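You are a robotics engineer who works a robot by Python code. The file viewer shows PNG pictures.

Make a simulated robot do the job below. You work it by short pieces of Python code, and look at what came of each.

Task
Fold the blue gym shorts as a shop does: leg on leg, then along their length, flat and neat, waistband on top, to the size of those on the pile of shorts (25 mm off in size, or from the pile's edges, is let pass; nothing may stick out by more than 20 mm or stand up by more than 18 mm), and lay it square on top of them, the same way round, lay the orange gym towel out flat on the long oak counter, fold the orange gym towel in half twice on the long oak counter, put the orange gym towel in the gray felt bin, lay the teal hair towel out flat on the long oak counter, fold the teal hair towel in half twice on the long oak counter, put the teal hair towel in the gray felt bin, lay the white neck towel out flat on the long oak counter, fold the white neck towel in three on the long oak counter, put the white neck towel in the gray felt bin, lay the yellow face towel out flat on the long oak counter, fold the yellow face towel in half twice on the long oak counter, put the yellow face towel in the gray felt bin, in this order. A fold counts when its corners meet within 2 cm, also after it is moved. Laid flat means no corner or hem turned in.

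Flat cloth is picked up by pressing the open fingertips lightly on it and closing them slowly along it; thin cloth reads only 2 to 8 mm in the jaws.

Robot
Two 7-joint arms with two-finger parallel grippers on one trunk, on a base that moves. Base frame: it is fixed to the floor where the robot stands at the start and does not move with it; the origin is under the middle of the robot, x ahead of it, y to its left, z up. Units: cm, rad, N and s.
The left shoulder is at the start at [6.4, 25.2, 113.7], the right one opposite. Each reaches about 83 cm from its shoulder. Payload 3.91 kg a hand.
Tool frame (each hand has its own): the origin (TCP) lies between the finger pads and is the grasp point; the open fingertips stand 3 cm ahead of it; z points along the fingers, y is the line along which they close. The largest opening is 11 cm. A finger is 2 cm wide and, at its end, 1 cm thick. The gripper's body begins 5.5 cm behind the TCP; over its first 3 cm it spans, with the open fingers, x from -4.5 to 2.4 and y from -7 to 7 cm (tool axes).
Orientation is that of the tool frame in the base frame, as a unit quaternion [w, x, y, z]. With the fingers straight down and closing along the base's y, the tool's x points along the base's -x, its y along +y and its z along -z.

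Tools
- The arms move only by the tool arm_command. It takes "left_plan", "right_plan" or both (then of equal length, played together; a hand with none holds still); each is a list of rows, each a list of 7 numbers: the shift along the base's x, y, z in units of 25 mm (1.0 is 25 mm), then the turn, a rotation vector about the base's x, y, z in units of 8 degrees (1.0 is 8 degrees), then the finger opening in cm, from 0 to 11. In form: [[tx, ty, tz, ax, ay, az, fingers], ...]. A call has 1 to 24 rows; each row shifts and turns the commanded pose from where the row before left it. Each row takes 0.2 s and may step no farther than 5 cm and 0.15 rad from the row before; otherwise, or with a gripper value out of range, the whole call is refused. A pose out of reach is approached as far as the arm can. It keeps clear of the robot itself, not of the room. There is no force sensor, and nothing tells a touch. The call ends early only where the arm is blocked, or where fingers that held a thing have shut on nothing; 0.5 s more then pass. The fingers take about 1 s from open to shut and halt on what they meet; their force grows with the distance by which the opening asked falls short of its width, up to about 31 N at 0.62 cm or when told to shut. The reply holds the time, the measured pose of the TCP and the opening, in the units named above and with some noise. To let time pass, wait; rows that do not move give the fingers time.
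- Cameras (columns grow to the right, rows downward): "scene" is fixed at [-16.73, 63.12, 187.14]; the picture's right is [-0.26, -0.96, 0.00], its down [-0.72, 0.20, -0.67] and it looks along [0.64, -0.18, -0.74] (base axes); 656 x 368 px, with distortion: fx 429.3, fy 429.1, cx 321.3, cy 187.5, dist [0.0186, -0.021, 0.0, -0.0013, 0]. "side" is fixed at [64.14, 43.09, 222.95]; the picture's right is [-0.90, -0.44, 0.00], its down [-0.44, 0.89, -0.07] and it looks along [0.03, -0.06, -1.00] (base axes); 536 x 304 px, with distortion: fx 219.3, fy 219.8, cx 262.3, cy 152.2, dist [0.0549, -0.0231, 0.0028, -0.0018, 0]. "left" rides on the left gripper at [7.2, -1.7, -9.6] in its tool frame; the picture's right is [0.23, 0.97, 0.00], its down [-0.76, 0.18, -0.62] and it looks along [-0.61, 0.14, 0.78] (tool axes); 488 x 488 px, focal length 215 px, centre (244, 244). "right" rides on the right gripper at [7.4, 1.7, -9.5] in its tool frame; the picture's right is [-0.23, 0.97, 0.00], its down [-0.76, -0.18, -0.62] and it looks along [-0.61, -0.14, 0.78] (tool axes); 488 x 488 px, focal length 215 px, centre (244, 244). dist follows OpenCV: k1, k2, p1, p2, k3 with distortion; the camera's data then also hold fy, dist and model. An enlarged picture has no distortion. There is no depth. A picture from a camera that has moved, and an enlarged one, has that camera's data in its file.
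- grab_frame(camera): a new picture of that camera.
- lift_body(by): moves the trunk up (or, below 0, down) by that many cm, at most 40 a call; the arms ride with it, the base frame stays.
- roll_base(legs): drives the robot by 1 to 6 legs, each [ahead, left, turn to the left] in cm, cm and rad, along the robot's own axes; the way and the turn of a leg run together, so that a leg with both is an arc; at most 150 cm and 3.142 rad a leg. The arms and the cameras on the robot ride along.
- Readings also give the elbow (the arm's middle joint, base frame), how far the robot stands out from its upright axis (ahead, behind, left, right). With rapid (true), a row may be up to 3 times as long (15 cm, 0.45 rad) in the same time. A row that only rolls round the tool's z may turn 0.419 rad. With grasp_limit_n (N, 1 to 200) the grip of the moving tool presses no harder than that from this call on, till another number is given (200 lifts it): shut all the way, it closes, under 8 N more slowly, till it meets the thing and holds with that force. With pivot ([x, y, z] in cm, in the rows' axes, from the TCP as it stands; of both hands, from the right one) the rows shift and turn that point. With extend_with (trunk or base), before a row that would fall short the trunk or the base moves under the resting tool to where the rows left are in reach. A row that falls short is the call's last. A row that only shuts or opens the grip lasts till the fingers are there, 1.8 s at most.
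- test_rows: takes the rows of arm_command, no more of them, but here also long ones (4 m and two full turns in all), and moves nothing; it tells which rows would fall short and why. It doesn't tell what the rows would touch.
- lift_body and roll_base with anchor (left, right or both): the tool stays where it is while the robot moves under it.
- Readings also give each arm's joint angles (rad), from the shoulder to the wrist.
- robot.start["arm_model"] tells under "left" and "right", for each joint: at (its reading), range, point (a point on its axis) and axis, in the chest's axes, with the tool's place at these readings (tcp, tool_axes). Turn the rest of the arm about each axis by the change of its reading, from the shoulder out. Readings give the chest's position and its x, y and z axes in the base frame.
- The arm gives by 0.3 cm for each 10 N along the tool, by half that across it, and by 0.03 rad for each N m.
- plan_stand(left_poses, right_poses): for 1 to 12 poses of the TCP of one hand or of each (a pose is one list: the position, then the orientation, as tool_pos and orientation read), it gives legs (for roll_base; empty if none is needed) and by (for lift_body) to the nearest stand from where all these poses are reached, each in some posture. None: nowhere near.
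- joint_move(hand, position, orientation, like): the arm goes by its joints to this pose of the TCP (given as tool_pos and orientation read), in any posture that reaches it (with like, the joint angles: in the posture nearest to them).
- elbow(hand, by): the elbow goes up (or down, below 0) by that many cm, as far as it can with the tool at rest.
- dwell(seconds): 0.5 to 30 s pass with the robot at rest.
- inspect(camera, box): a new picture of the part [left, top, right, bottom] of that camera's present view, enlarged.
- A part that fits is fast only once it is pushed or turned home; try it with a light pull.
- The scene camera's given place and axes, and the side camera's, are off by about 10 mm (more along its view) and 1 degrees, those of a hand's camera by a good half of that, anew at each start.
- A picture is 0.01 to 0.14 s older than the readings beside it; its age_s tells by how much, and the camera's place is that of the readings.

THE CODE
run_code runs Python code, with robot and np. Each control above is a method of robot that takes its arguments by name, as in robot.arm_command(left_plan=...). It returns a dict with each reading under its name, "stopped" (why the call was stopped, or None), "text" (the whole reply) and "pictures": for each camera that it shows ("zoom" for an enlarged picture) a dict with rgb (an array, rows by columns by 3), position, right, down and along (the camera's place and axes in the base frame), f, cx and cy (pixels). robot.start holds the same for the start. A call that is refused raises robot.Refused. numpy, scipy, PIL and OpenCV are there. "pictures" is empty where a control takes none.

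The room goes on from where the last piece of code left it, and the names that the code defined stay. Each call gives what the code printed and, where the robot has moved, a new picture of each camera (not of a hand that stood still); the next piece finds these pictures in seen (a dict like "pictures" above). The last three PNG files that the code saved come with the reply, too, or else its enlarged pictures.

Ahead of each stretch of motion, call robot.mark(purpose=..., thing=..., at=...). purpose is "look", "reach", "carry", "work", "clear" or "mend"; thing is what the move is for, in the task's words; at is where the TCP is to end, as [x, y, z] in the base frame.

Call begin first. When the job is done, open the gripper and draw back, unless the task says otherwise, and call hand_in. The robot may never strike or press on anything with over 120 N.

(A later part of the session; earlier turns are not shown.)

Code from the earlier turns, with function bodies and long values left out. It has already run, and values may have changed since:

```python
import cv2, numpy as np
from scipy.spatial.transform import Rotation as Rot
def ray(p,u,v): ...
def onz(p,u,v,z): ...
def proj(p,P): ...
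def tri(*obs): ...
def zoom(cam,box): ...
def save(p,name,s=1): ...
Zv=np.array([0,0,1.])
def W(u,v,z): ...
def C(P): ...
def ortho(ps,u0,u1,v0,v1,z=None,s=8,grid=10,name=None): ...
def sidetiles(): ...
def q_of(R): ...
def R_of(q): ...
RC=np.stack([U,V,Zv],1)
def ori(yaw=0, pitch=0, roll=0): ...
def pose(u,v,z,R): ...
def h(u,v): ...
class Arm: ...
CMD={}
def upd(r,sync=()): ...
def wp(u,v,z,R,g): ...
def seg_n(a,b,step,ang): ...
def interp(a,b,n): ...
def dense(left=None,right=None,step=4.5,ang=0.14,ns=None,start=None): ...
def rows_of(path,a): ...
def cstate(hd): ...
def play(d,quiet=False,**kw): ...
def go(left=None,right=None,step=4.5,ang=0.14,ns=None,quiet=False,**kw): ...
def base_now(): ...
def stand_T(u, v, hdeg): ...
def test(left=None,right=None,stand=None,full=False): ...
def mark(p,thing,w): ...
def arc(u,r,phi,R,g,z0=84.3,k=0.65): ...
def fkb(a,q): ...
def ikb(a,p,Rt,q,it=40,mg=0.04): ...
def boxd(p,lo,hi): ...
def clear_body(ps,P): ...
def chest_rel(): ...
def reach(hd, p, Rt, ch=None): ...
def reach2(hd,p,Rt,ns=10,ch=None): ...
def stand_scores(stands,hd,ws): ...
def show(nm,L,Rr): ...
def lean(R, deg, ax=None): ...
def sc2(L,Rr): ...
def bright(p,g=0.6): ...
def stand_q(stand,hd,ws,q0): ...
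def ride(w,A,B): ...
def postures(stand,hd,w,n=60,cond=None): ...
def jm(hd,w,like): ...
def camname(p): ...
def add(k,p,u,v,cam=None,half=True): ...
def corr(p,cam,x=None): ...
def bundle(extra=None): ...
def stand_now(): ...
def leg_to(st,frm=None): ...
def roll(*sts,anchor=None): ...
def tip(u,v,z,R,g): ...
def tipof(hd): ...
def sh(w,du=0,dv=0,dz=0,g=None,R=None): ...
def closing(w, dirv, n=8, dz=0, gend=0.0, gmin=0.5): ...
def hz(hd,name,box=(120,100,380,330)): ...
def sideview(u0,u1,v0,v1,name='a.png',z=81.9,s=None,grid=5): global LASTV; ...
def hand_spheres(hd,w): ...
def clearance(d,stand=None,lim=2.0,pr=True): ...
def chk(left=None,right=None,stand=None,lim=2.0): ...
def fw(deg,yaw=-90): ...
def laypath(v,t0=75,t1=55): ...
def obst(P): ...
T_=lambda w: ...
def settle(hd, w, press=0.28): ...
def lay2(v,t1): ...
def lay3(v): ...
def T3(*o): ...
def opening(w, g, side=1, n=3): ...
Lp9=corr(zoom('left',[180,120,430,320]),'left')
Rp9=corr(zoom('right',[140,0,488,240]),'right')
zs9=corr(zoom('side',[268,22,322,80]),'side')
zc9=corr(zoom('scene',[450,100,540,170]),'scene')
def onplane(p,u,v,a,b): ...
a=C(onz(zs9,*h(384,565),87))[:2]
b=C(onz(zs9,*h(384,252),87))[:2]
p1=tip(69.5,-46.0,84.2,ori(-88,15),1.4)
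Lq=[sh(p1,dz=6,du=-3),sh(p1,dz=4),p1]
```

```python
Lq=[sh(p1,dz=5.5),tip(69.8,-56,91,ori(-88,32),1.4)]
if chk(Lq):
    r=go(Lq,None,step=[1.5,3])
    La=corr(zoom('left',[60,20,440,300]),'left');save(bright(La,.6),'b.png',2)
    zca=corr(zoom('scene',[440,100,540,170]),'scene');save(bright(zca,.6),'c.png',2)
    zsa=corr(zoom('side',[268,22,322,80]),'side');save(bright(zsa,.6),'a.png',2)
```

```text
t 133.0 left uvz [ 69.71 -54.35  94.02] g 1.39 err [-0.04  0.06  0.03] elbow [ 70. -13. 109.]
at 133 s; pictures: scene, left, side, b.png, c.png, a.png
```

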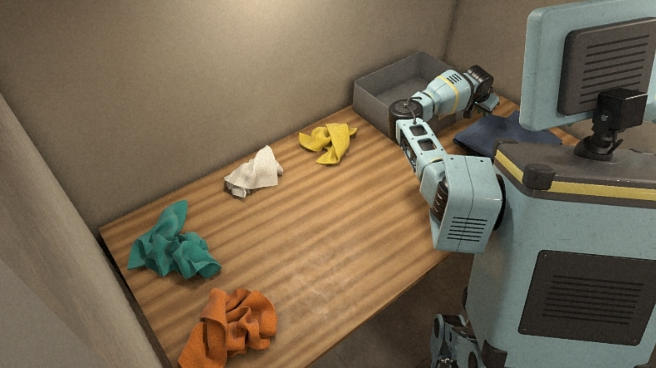

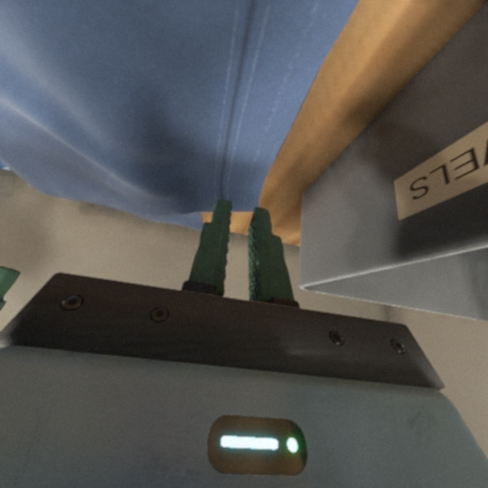

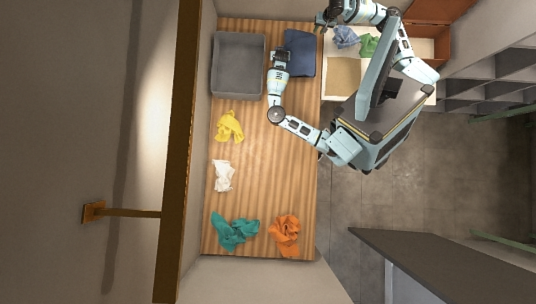

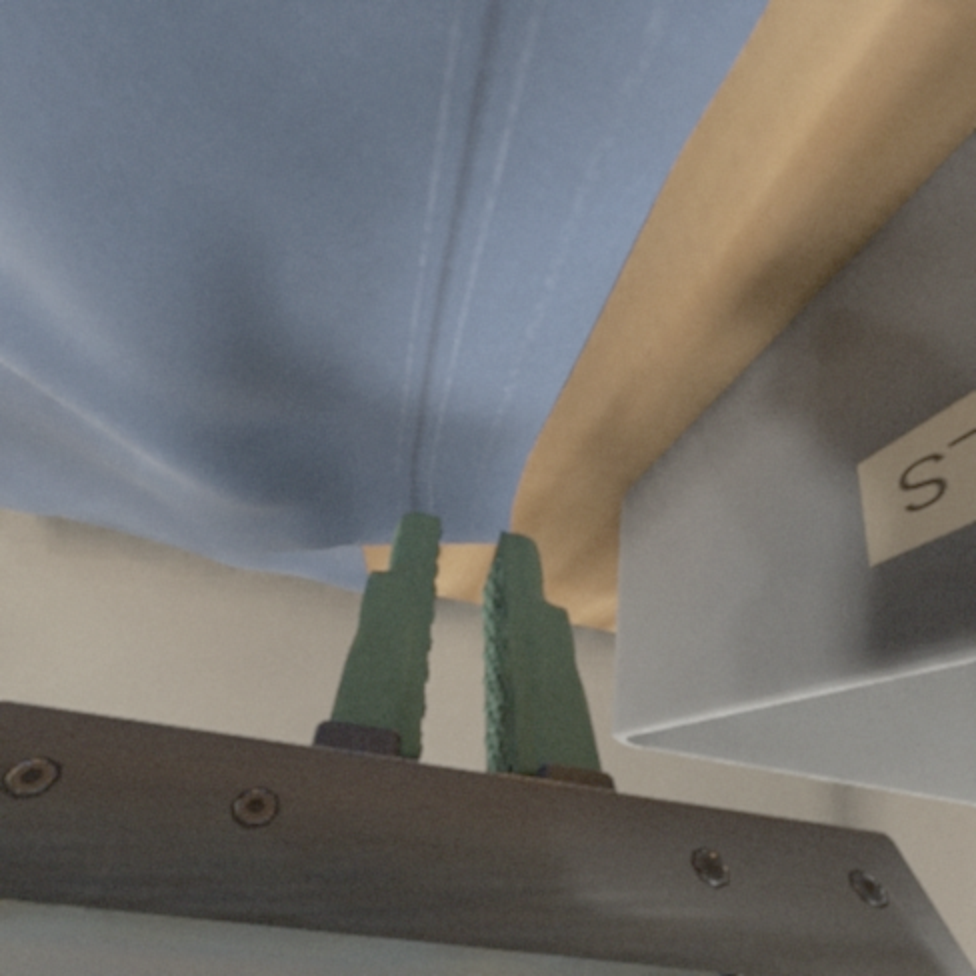

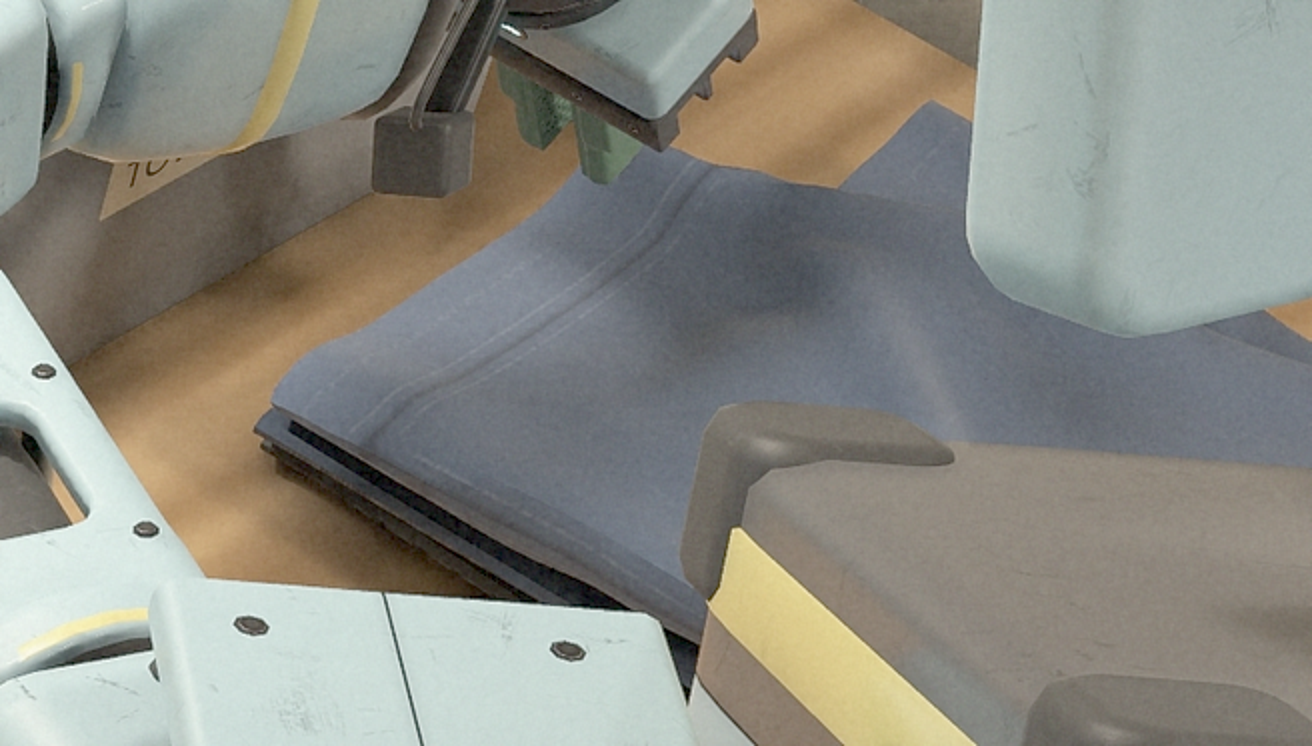

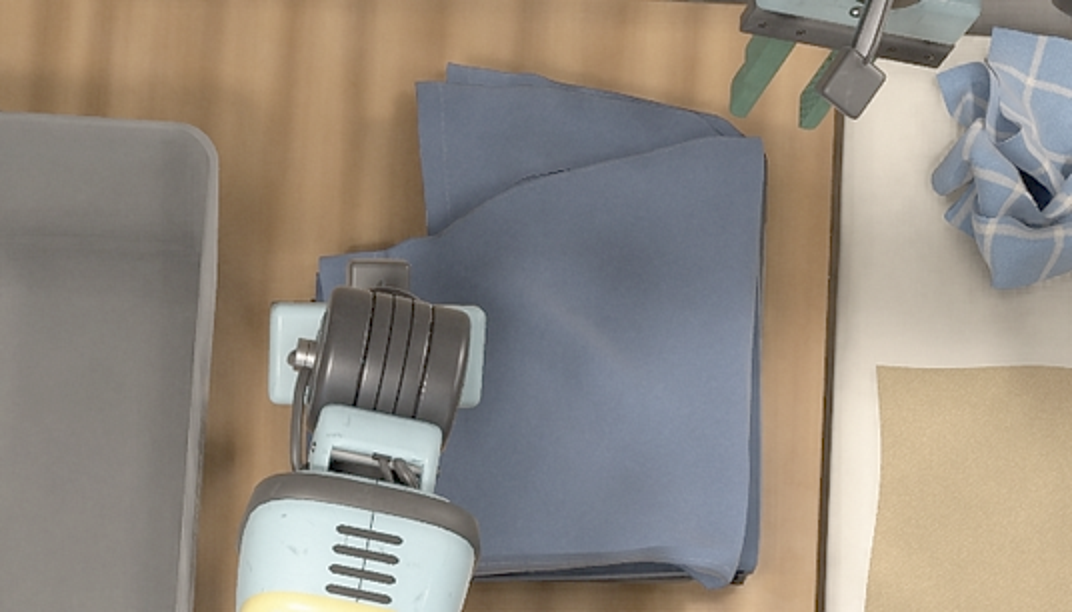

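```python
a=np.array([71.3,-44.5]);b=np.array([72.4,-63.2])
for px in[(254,432),(272,402),(285,375),(320,348),(360,330),(440,275),(520,220),(580,170)]: print('top edge',onplane(zca,*px,a,b))
a=np.array([67.55,-44.5]);b=np.array([68.55,-63.8])
for px in[(362,445),(385,412),(420,390),(520,332),(620,265),(670,215),(705,165)]: print('seam',onplane(zca,*px,a,b))
print('hem corner',T3((zsa,415,83),(zca,931,100)),'hem/side crossing',T3((zsa,428,236),(zca,840,188)))
print('near-left corner',T3((zsa,712,587),(Lp9,160,220)))
save(np.zeros((8,8,3),np.uint8),'n.png')
```

```text
top edge [ 71.3 -44.6  83.5]
top edge [ 71.3 -45.2  84.5]
top edge [ 71.4 -45.5  85.5]
top edge [ 71.5 -47.4  85.6]
top edge [ 71.6 -49.8  85. ]
top edge [ 71.9 -54.4  84.9]
top edge [ 72.2 -59.1  84.8]
top edge [ 72.4 -62.5  85.3]
seam [ 67.6 -44.9  85.4]
seam [ 67.6 -45.8  86.3]
seam [ 67.7 -47.7  86.2]
seam [ 68.  -53.7  85.4]
seam [ 68.3 -59.6  85.1]
seam [ 68.5 -62.1  86. ]
seam [ 68.5 -63.4  87.5]
hem corner (array([ 67.16, -75.54,  85.37]), [0.02, 0.02]) hem/side crossing (array([ 65.46, -65.53,  87.17]), [0.77, 0.77])
near-left corner (array([ 47.61, -45.63,  84.23]), [0.07, 0.07])
at 133 s; pictures: n.png
```

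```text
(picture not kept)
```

```python
p2=tip(69.3,-62.5,84.3,ori(-88,32),1.6)
Lq=[sh(p2,dz=4.5),p2]
mark('work','blue gym shorts',p2)
print(proj(corr(seen['left'],'left'),W(46.6,-72,87)))
if chk(Lq):
    r=go(Lq,None,step=[3,0.9]);print(tipof('left'))
    Lq=[sh(p2,dz=5.5),tip(60,-52,92,ori(-115,35),1.6)]
    if chk(Lq): r=go(Lq,None,step=[1.5,3])
    La=corr(zoom('left',[0,0,488,330]),'left');save(bright(La,.6),'b.png',2)
    zca=corr(zoom('scene',[440,100,540,170]),'scene');save(bright(zca,.6),'c.png',2)
    zsa=corr(zoom('side',[268,22,322,80]),'side');save(bright(zsa,.6),'a.png',2)
```

```text
[ 41.22763743 199.0246102 ]
t 135.2 left uvz [ 69.13 -60.92  88.2 ] g 1.38 err [-0.11 -0.01  0.91] elbow [ 65. -20. 106.]
[ 69.19 -62.54  85.22]
t 137.6 left uvz [ 60.76 -50.37  94.97] g 1.55 err [0.03 0.07 0.03] elbow [ 71. -10. 108.]
at 138 s; pictures: scene, left, side, b.png, c.png, a.png
```

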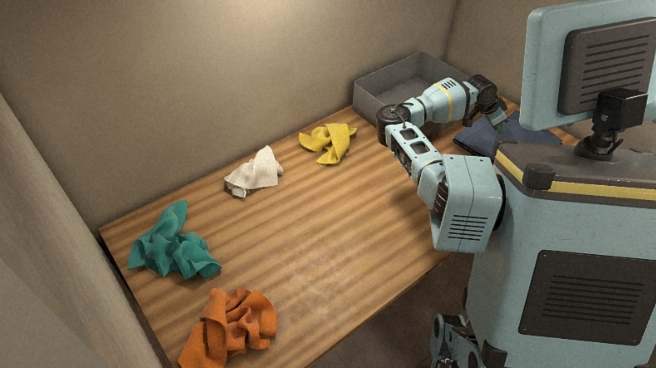

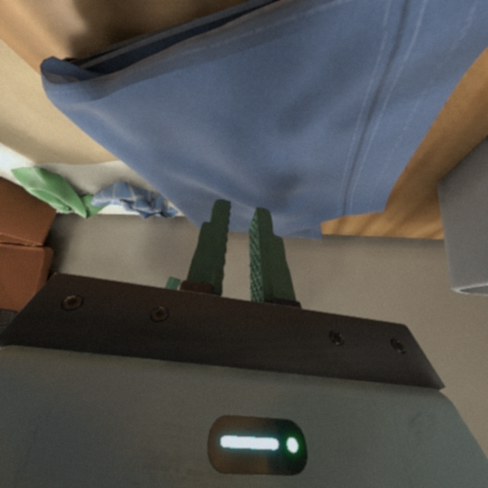

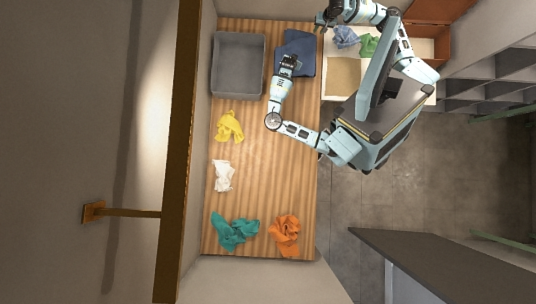

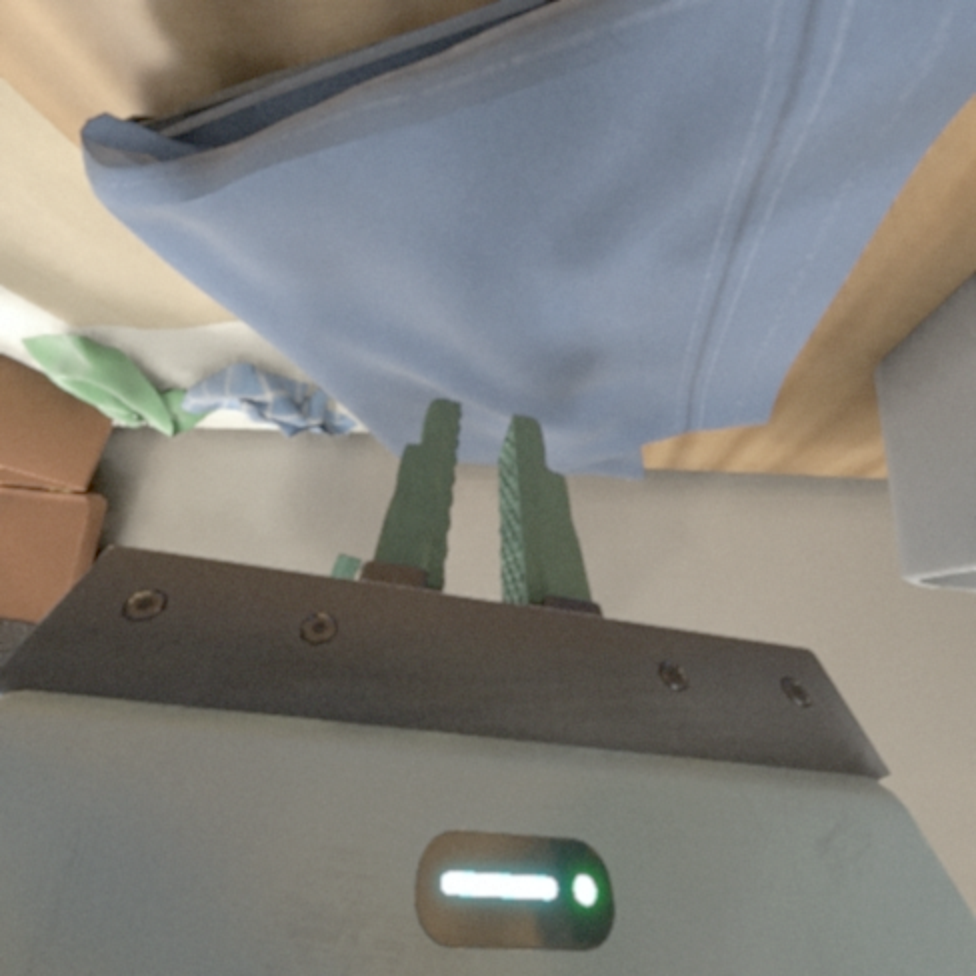

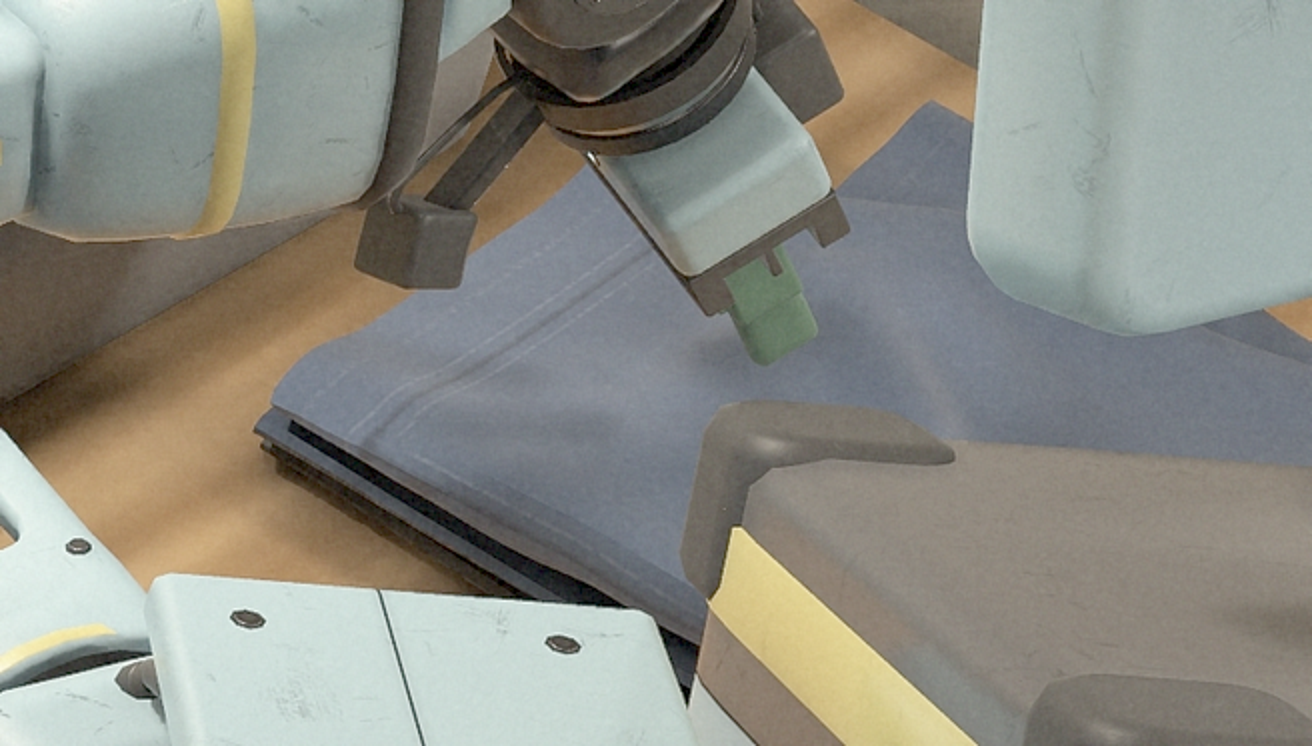

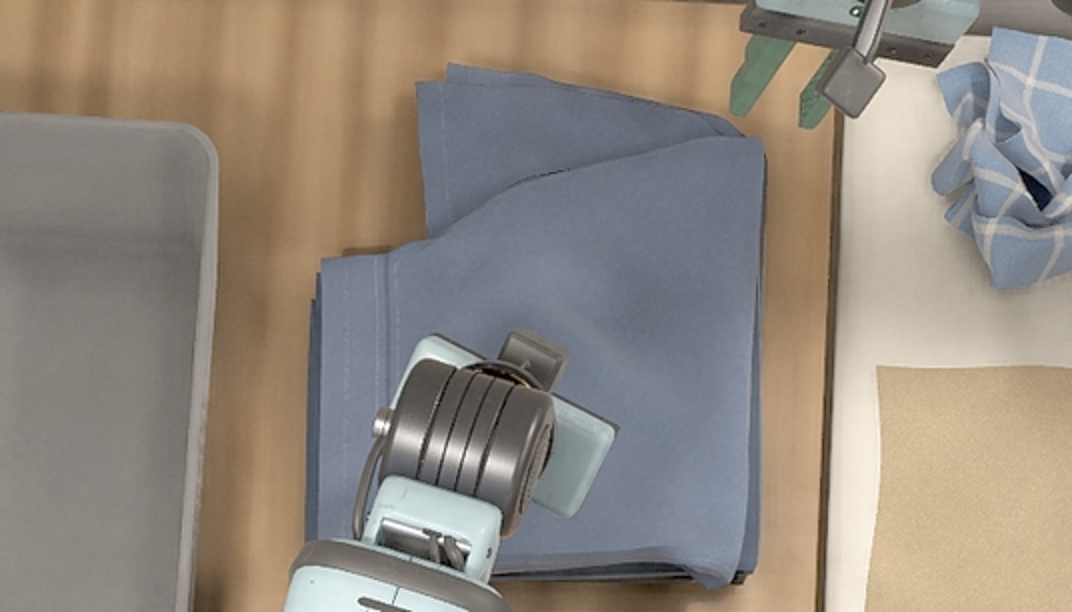

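```python
print(C(La['position']))
a=np.array([47.7,-45.]);b=np.array([47.2,-72.])
for px in[(83,135),(90,185),(115,215),(170,265),(240,320),(300,365),(360,420),(400,455)]: print('crest',onplane(La,*px,a,b))
print('corner',T3((La,84,132),(Lp9,150,220)),T3((La,105,115),(Lp9,182,220)))
print('band corner',T3((La,768,423),(zsa,321,259)),'seam end',T3((La,691,432),(zsa,385,253)))
a=np.array([48,-46.]);b=np.array([68,-45.2])
for px in[(200,190),(300,145),(400,105),(500,62),(600,20)]: print('left edge top',onplane(La,*px,a,b))
save(np.zeros((8,8,3),np.uint8),'n.png')
```

```text
[ 64.27877954 -39.01790281  98.73394469]
crest [ 47.7 -44.9  85.9]
crest [ 47.7 -45.5  87.2]
crest [ 47.7 -46.4  87.4]
crest [ 47.6 -48.5  87.5]
crest [ 47.6 -51.9  87.2]
crest [ 47.5 -56.1  86.8]
crest [ 47.4 -62.7  86.8]
crest [ 47.2 -69.4  86.6]
corner (array([ 47.15, -45.15,  85.42]), [0.1, 0.1]) (array([ 48.04, -45.08,  85.02]), [0.14, 0.14])
band corner (array([ 72.39, -63.45,  86.39]), [0.14, 0.14]) seam end (array([ 68.59, -63.87,  86.78]), [0.1, 0.1])
left edge top [ 52.2 -45.8  87.8]
left edge top [ 55.5 -45.7  86.9]
left edge top [ 58.5 -45.6  86.3]
left edge top [ 61.1 -45.5  85.7]
left edge top [ 63.5 -45.4  85.2]
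at 138 s; pictures: n.png
```

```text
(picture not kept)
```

```python
p3=tip(50.0,-47.0,85.0,ori(-90,5),2.4);p4=tip(48.4,-70.8,85.0,ori(-90,0),1.0)
Lq=[sh(p3,dz=4.5),p3];Rq=[sh(p4,dz=4.5),p4]
mark('work','blue gym shorts',p3)
if chk(Lq,Rq):
    r=go(Lq,Rq,step=[3,0.9]);print(tipof('left'),tipof('right'))
    Lq=[sh(p3,dz=5),tip(60,-50,92,ori(-115,35),2.4)];Rq=[sh(p4,dz=5),tip(50,-66,97,ori(-90,0),2.4)]
    mark('clear','blue gym shorts',Lq[-1])
    if chk(Lq,Rq): r=go(Lq,Rq,step=[1.5,3])
    La=corr(zoom('left',[0,0,488,330]),'left');save(bright(La,.6),'b.png',2)
    save(bright(zoom('right',[0,0,488,330]),.6),'c.png',2)
    zsa=corr(zoom('side',[268,22,322,80]),'side');save(bright(zsa,.6),'a.png',2)
```

```text
t 140.0 left uvz [ 49.94 -46.7   88.59] g 2.26 err [-0.06  0.04  0.53] elbow [ 66. -19. 110.]
t 140.0 right uvz [ 48.31 -70.85  88.55] g 0.94 err [-0.09 -0.05  0.55] elbow [ 18. -65. 107.]
[ 49.93 -46.98  85.52] [ 48.32 -70.86  85.55]
t 142.4 left uvz [ 60.72 -48.45  95.02] g 2.26 err [-0.01 -0.01  0.08] elbow [ 72.  -9. 108.]
t 142.4 right uvz [ 49.91 -66.03 100.13] g 2.42 err [-0.09 -0.03  0.13] elbow [ 20. -65. 113.]
at 142 s; pictures: scene, right, left, side, b.png, c.png, a.png
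```

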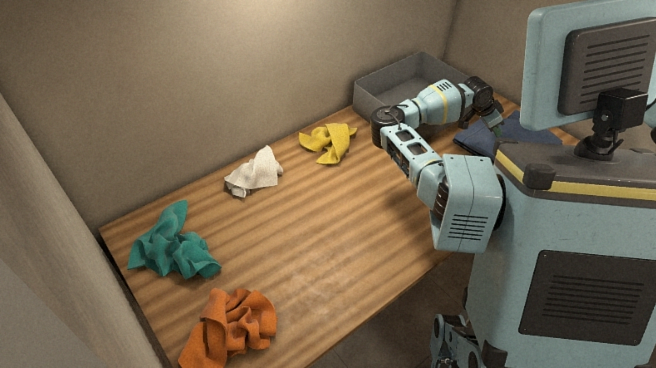

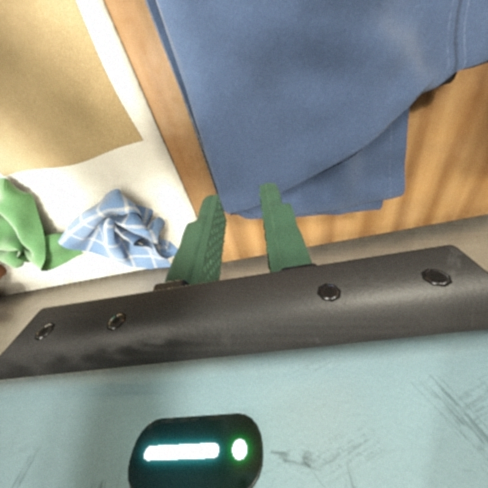

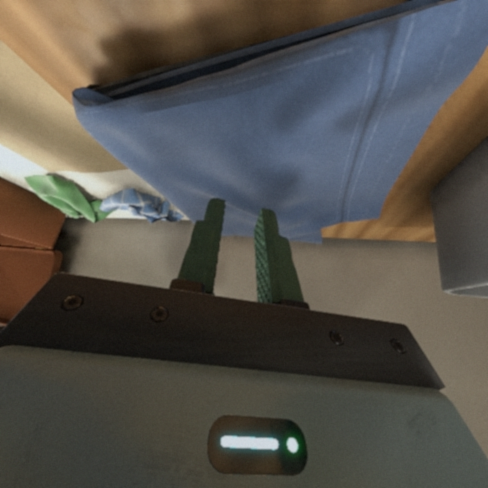

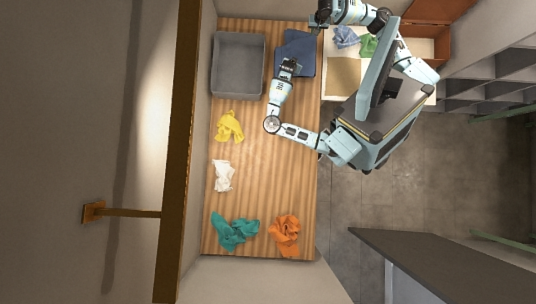

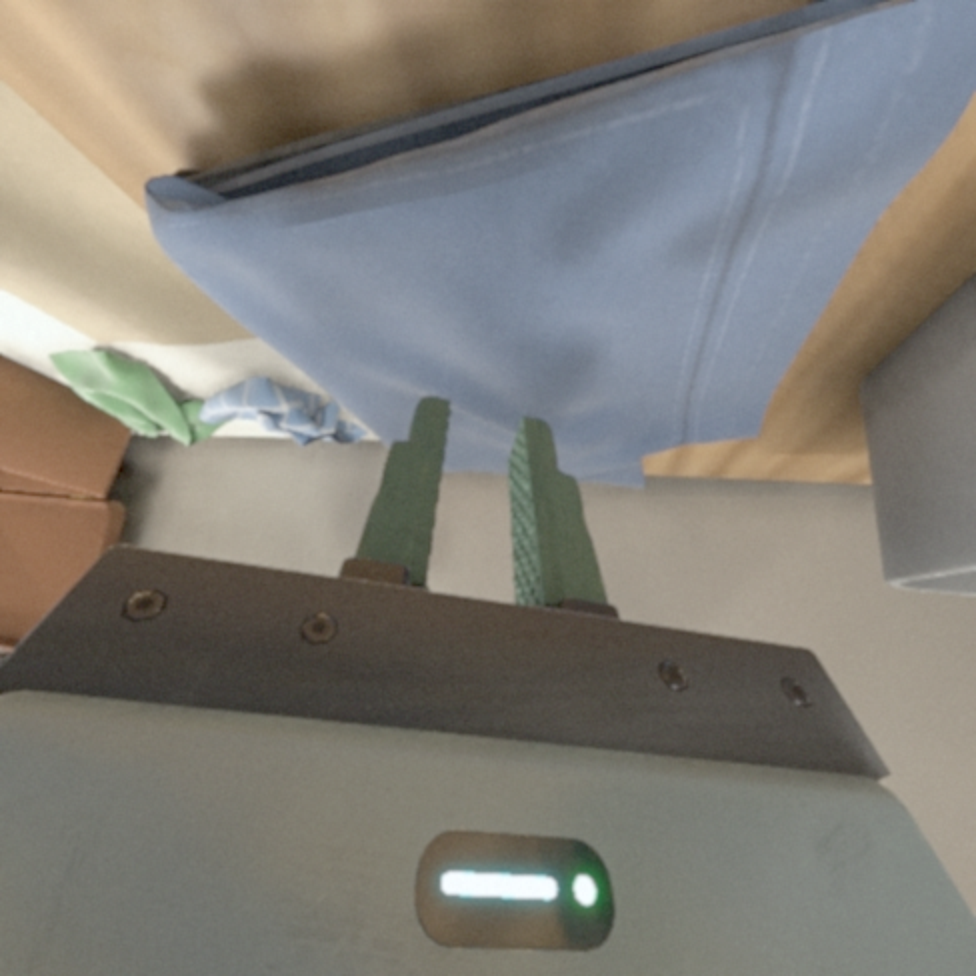

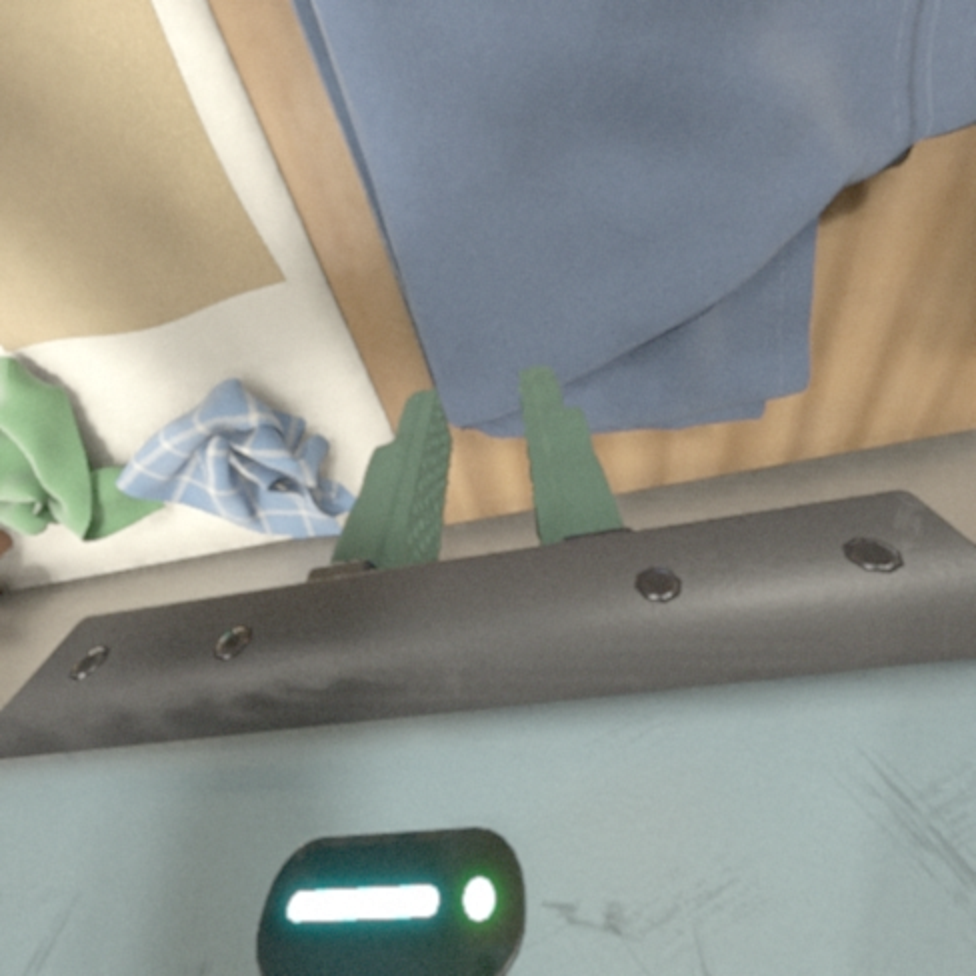

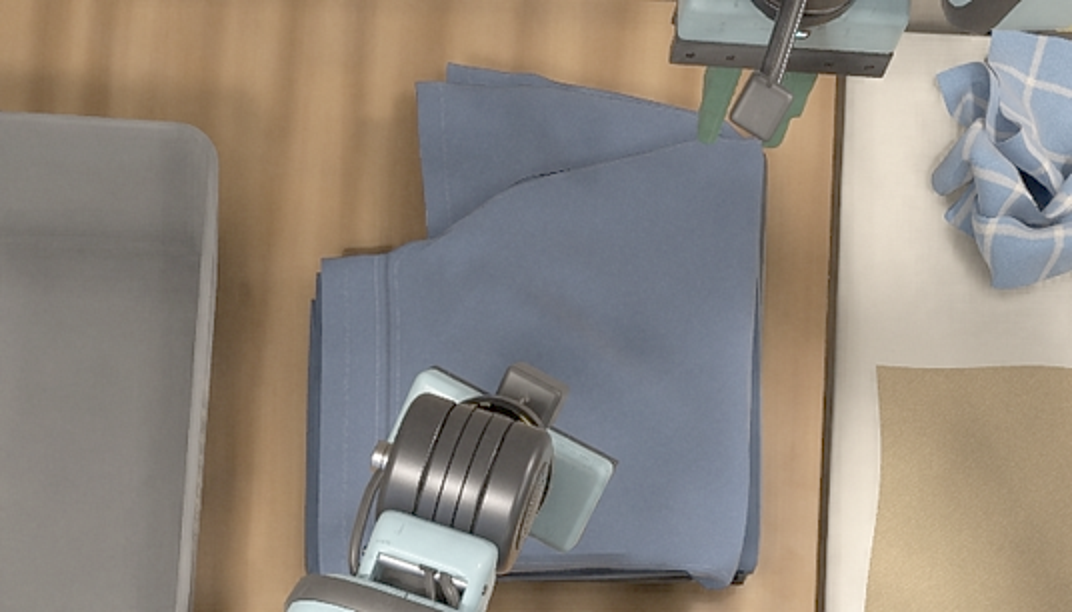

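```python
a=np.array([47.7,-45.]);b=np.array([47.2,-72.])
print([onplane(La,*px,a,b).tolist() for px in[(147,190),(158,240),(200,288),(260,340),(320,388),(380,438)]])
PILE_TOP=87.5
_obst2=obst
def obst(P):
    d=_obst2(P);d['pile']=boxd(P@RC,[45,-78,81],[73,-44.5,87.3]);return d
sideview(42,76,36,72,z=84,name='a.png',s=26,grid=5)
zo=corr(zoom('scene',[165,275,295,368]),'scene');save(zo,'b.png',2)
zos=corr(zoom('side',[255,208,315,262]),'side');save(zos,'c.png',2)
```

```text
[[47.7, -44.8, 85.7], [47.7, -45.7, 87.0], [47.6, -47.7, 87.4], [47.6, -51.1, 87.3], [47.5, -55.9, 87.1], [47.4, -63.5, 86.8]]
at 142 s; pictures: a.png, b.png, c.png
```

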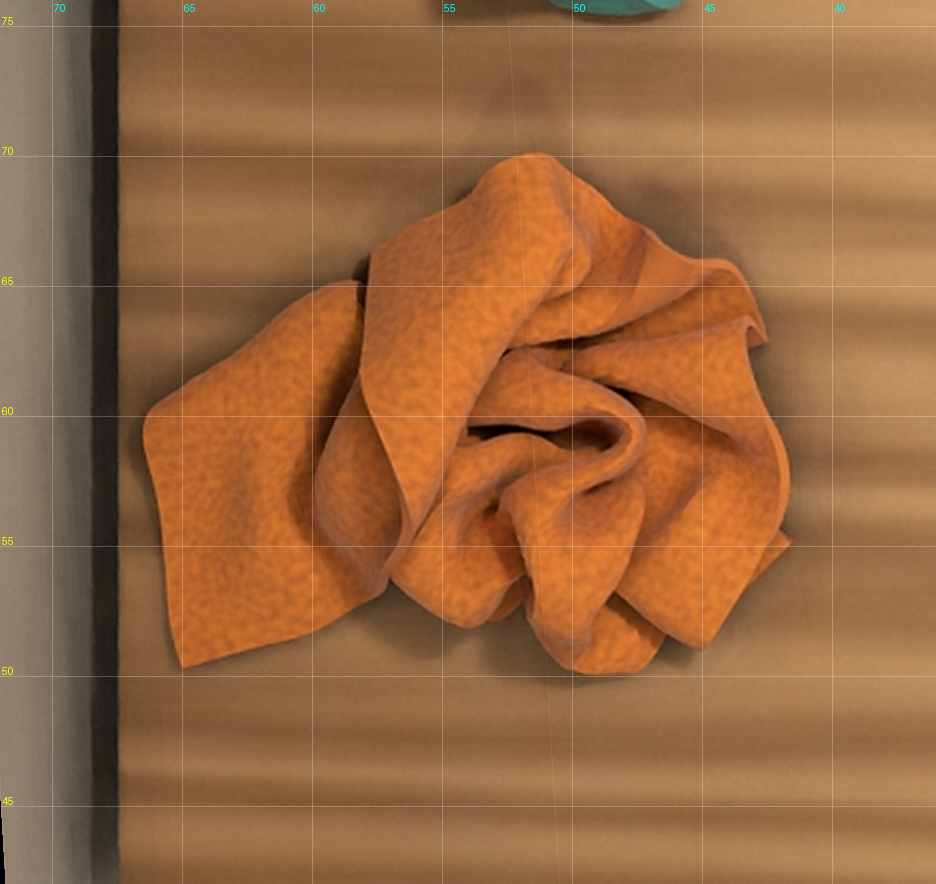

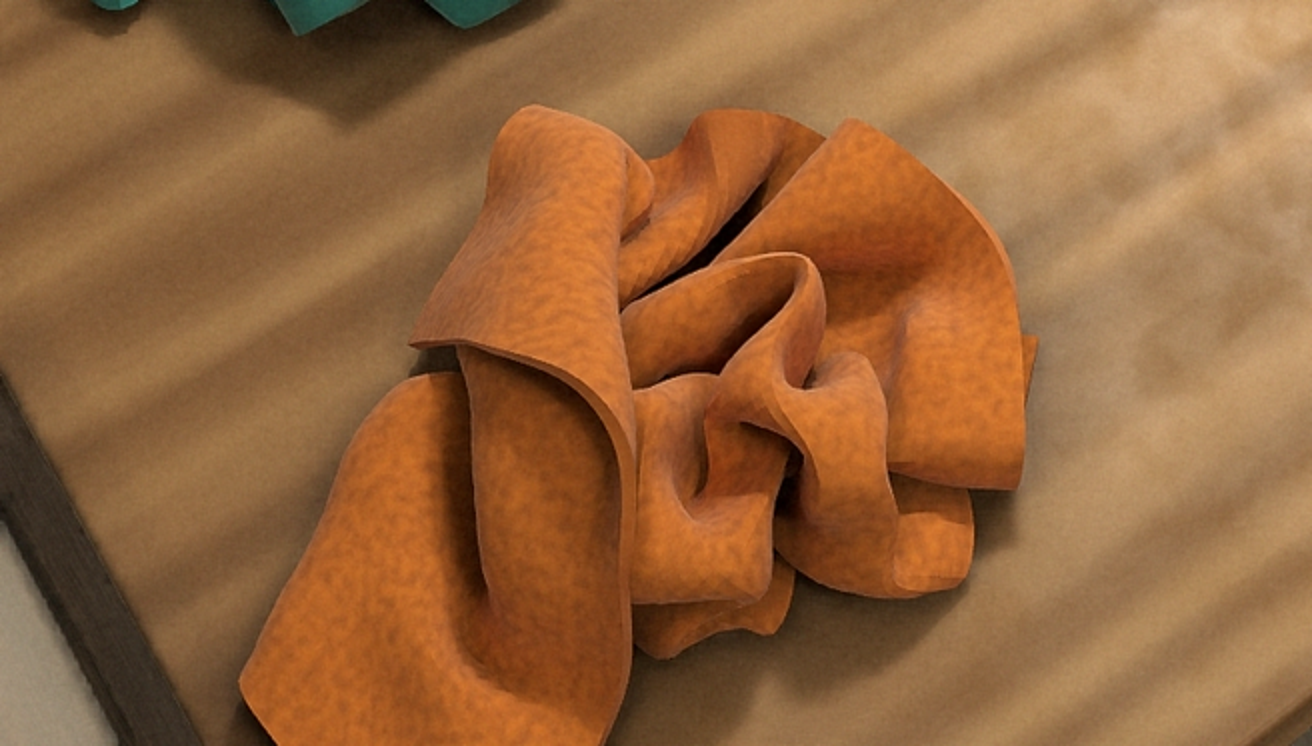

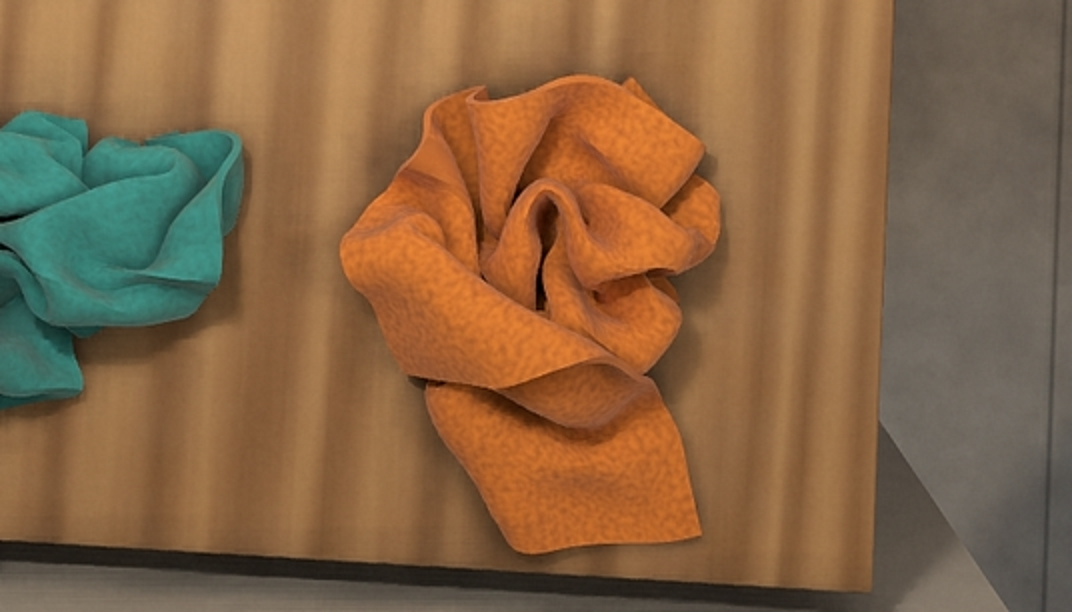

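```python
def curve_tri(pa,pxs,pb,curve,zr=(80,100),sa=2,sb=2):
    cv=np.array(curve,float);cv=np.vstack([np.linspace(cv[i],cv[i+1],60) for i in range(len(cv)-1)]);cv=(cv+.5)/sb-.5;out=[]
    for u,v in pxs:
        zs_=np.arange(*zr,.03);P=np.array([onz(pa,(u+.5)/sa-.5,(v+.5)/sa-.5,z) for z in zs_]);q=proj(pb,P)
        d=np.linalg.norm(q[:,None]-cv[None],axis=2).min(1);i=d.argmin();out.append((C(P[i]).round(1).tolist(),round(float(d[i]),1)))
    return out
cv_=[(385,253),(430,238),(475,208),(520,182),(600,163),(700,138),(763,137)]
print(curve_tri(zca,[(860,198),(920,204),(965,208),(1230,328),(1300,356)],zsa,cv_,(83,90)))
print(curve_tri(La,[(450,470),(500,470),(570,470),(610,462),(645,453)],zsa,cv_,(83,90)))
save(np.zeros((8,8,3),np.uint8),'n.png')
```

```text
[([64.1, -65.9, 87.6], 0.2), ([62.5, -67.0, 87.8], 0.1), ([61.3, -67.6, 88.1], 0.1), ([53.0, -71.4, 86.5], 0.3), ([50.8, -72.2, 86.4], 0.1)]
[([49.5, -72.9, 85.7], 0.2), ([54.9, -71.0, 86.2], 0.3), ([61.1, -68.4, 87.0], 0.0), ([64.1, -66.3, 87.1], 0.2), ([66.3, -64.7, 87.0], 0.1)]
at 142 s; pictures: n.png
```

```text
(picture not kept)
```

```python
_o3=obst
def obst(P):
    d=_o3(P);d['pile']=boxd(P@RC,[45,-78,81],[73,-44.5,86.5]);return d
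p5=tip(62.6,-66.0,85.05,ori(-68,28),2.6);p6=tip(47.7,-51.0,85.05,ori(-160,-5),2.2)
Lq=[sh(p5,dz=4.5),p5]
Rq=[tip(44,-68,100,ori(-60,0),2.4),None]
mark('work','blue gym shorts',p5)
if chk(Lq,Rq):
    r=go(Lq,Rq,step=[3,0.9]);print(tipof('left'))
    for p6 in[tip(47.7,-51.0,85.05,ori(-165,0),2.2),tip(47.7,-51.0,85.05,ori(-15,0),2.2),tip(47.9,-50.5,85.05,ori(-90,5),0)]:
        Lq=[sh(p5,dz=4.5),sh(p6,dz=5),p6]
        if chk(Lq):
            r=go(Lq,None,step=[1.5,3,0.9]);print(tipof('left'));break
    Lq=[sh(p6,dz=5),tip(60,-50,92,ori(-115,35),2.4)]
    mark('clear','blue gym shorts',Lq[-1])
    if chk(Lq): r=go(Lq,None,step=[1.5,3])
    La=corr(zoom('left',[0,0,488,330]),'left');save(bright(La,.6),'b.png',2)
    zca=corr(zoom('scene',[440,100,540,170]),'scene');save(bright(zca,.6),'c.png',2)
    zsa=corr(zoom('side',[268,22,322,80]),'side');save(bright(zsa,.6),'a.png',2)
```

```text
t 145.6 left uvz [ 62.04 -64.68  88.63] g 2.54 err [-0.03  0.02  0.53] elbow [ 59. -26. 108.]
t 145.6 right uvz [ 43.93 -68.   103.1 ] g 2.42 err [-0.07  0.    0.1 ] elbow [ 14. -67. 115.]
[ 62.58 -65.99  85.58]
t 150.8 left uvz [ 47.5  -51.08  88.62] g 2.15 err [-0.2  -0.08  0.57] elbow [ 62. -24. 110.]
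[ 47.5  -51.11  85.62]
t 153.8 left uvz [ 60.71 -48.4   94.97] g 2.45 err [-0.02  0.04  0.03] elbow [ 72.  -8. 107.]
at 154 s; pictures: scene, right, side, b.png, c.png, a.png
```

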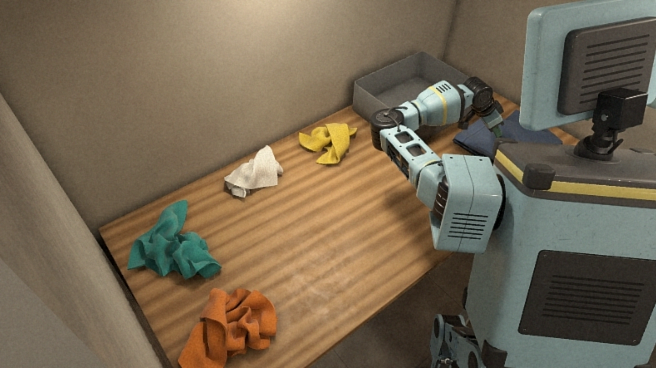

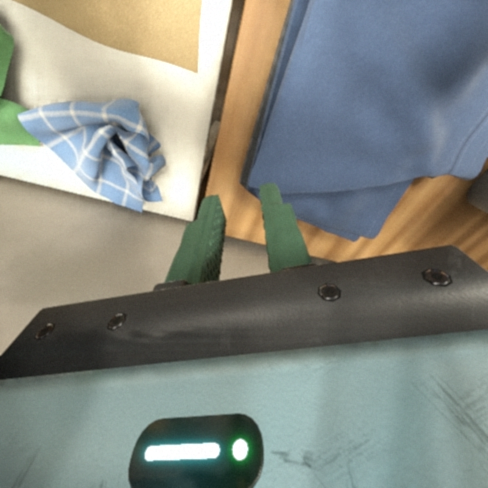

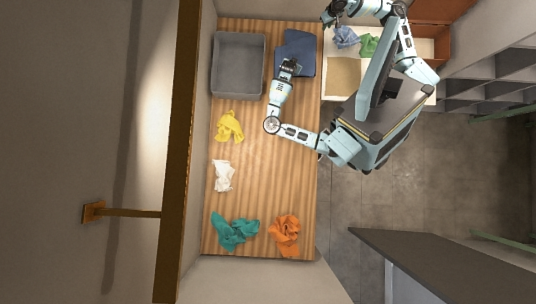

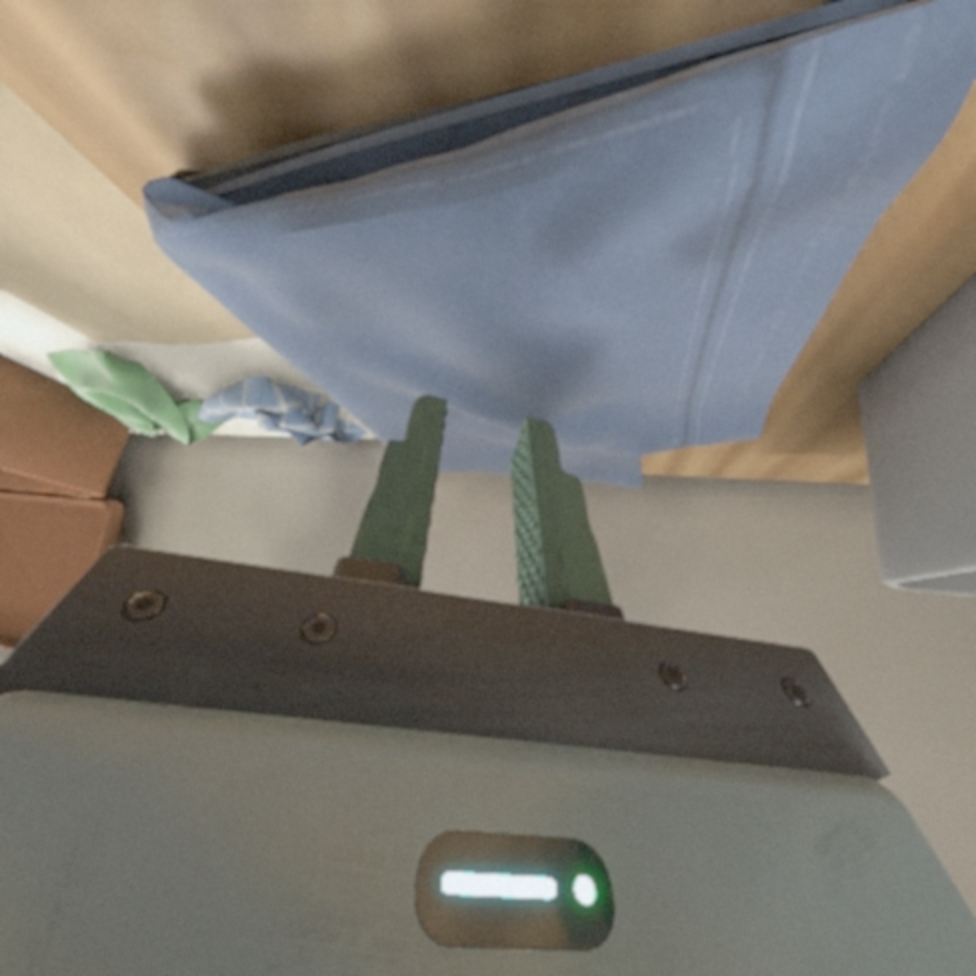

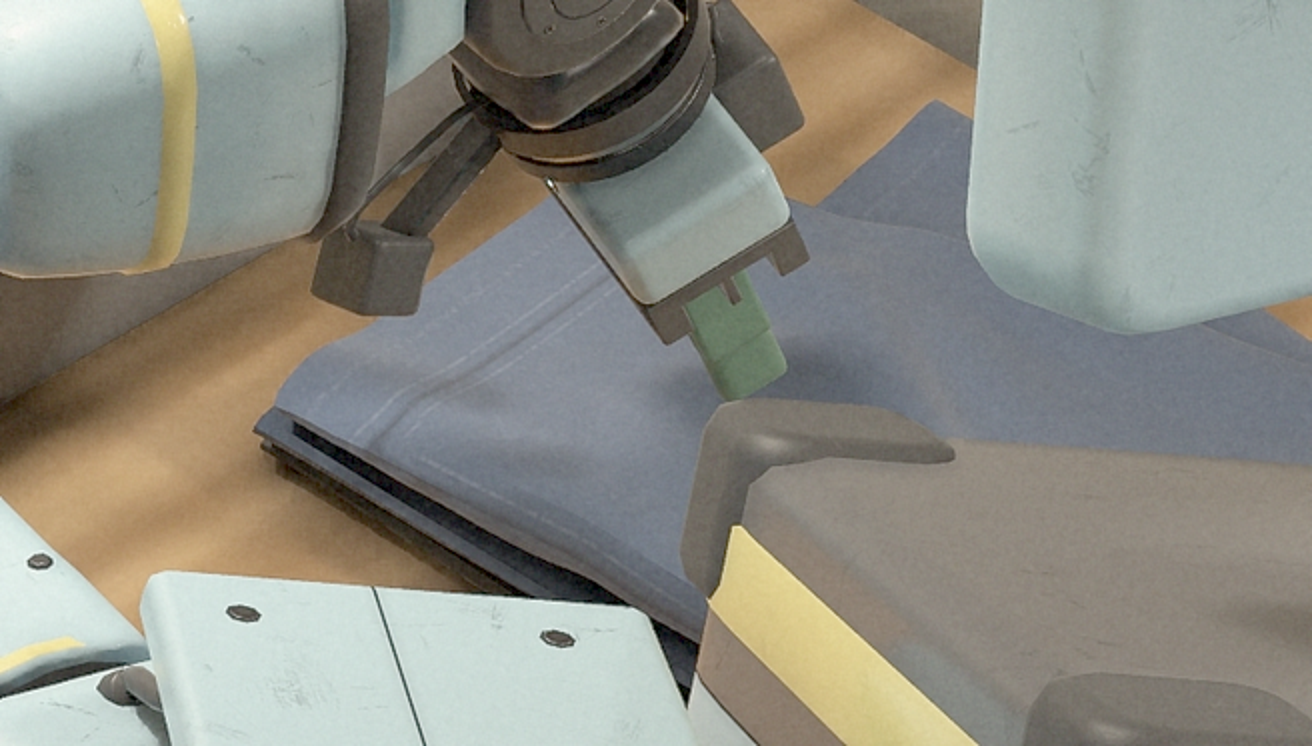

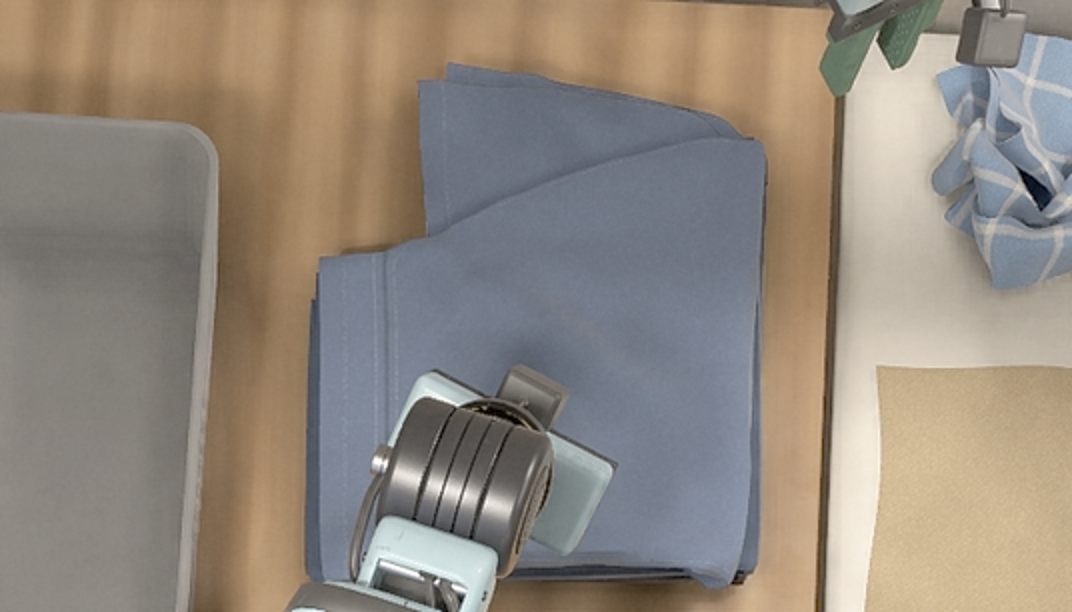

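```python
def rel(ahead,left,z,R,g,stand=None):
    st=stand or stand_now(); Rz=Rot.from_euler('z',np.radians(st[2])).as_matrix()
    p=Rz@np.array([ahead,left,0]); return tip(st[0]+p[0],st[1]+p[1],z,Rz@R,g)
SA=(18,15,45)
gA=tip(53.8,63.5,81.9,ori(90,16),4.3)
pre=sh(gA,dz=16,dv=-3)
Rq=[ride(pre,SA,stand_now())];Lq=[rel(37,22,100,ori(-60,10),4.3)]
mark('reach','orange gym towel',gA)
print(test(Lq+[None],Rq+[ride(gA,SA,stand_now())]))
if chk(Lq,Rq):
    r=go(Lq,Rq)
    print(clearance({'left':[ride(CMD['left'],stand_now(),SA)],'right':[pre,gA]},SA,lim=8))
    r=roll(SA)
    Ro=corr(zoom('right',[0,0,488,300]),'right');save(Ro,'a.png',2)
```

```text
every row is in reach
t 156.3 left uvz [ 59.84 -21.57 103.11] g 4.25 err [0.02 0.08 0.01] elbow [ 72.   9. 115.]
t 156.3 right uvz [ 63.01 -47.43 101.09] g 4.42 err [ 0.   -0.13  0.07] elbow [ 29. -58. 114.]
CLOSE {('left', 'lwall'): (6.0, 'body', 0), ('right', 'lwall'): (4.1, 'body', 1)}
{('left', 'lwall'): (6.0, 'body', 0), ('right', 'lwall'): (4.1, 'body', 1)}
t 160.6 None stand (np.float64(17.63), np.float64(14.65), np.float64(45.9)) chest [ 21.2  18.2 114.3]
left uvz [ 27.33  56.8  103.11] g 4.25 err [0. 0. 0.] elbow [ -4.  70. 115.]
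right uvz [ 53.16  59.92 101.09] g 4.42 err [0. 0. 0.] elbow [ 63.  26. 114.]
at 161 s; pictures: scene, right, left, side, a.png
```

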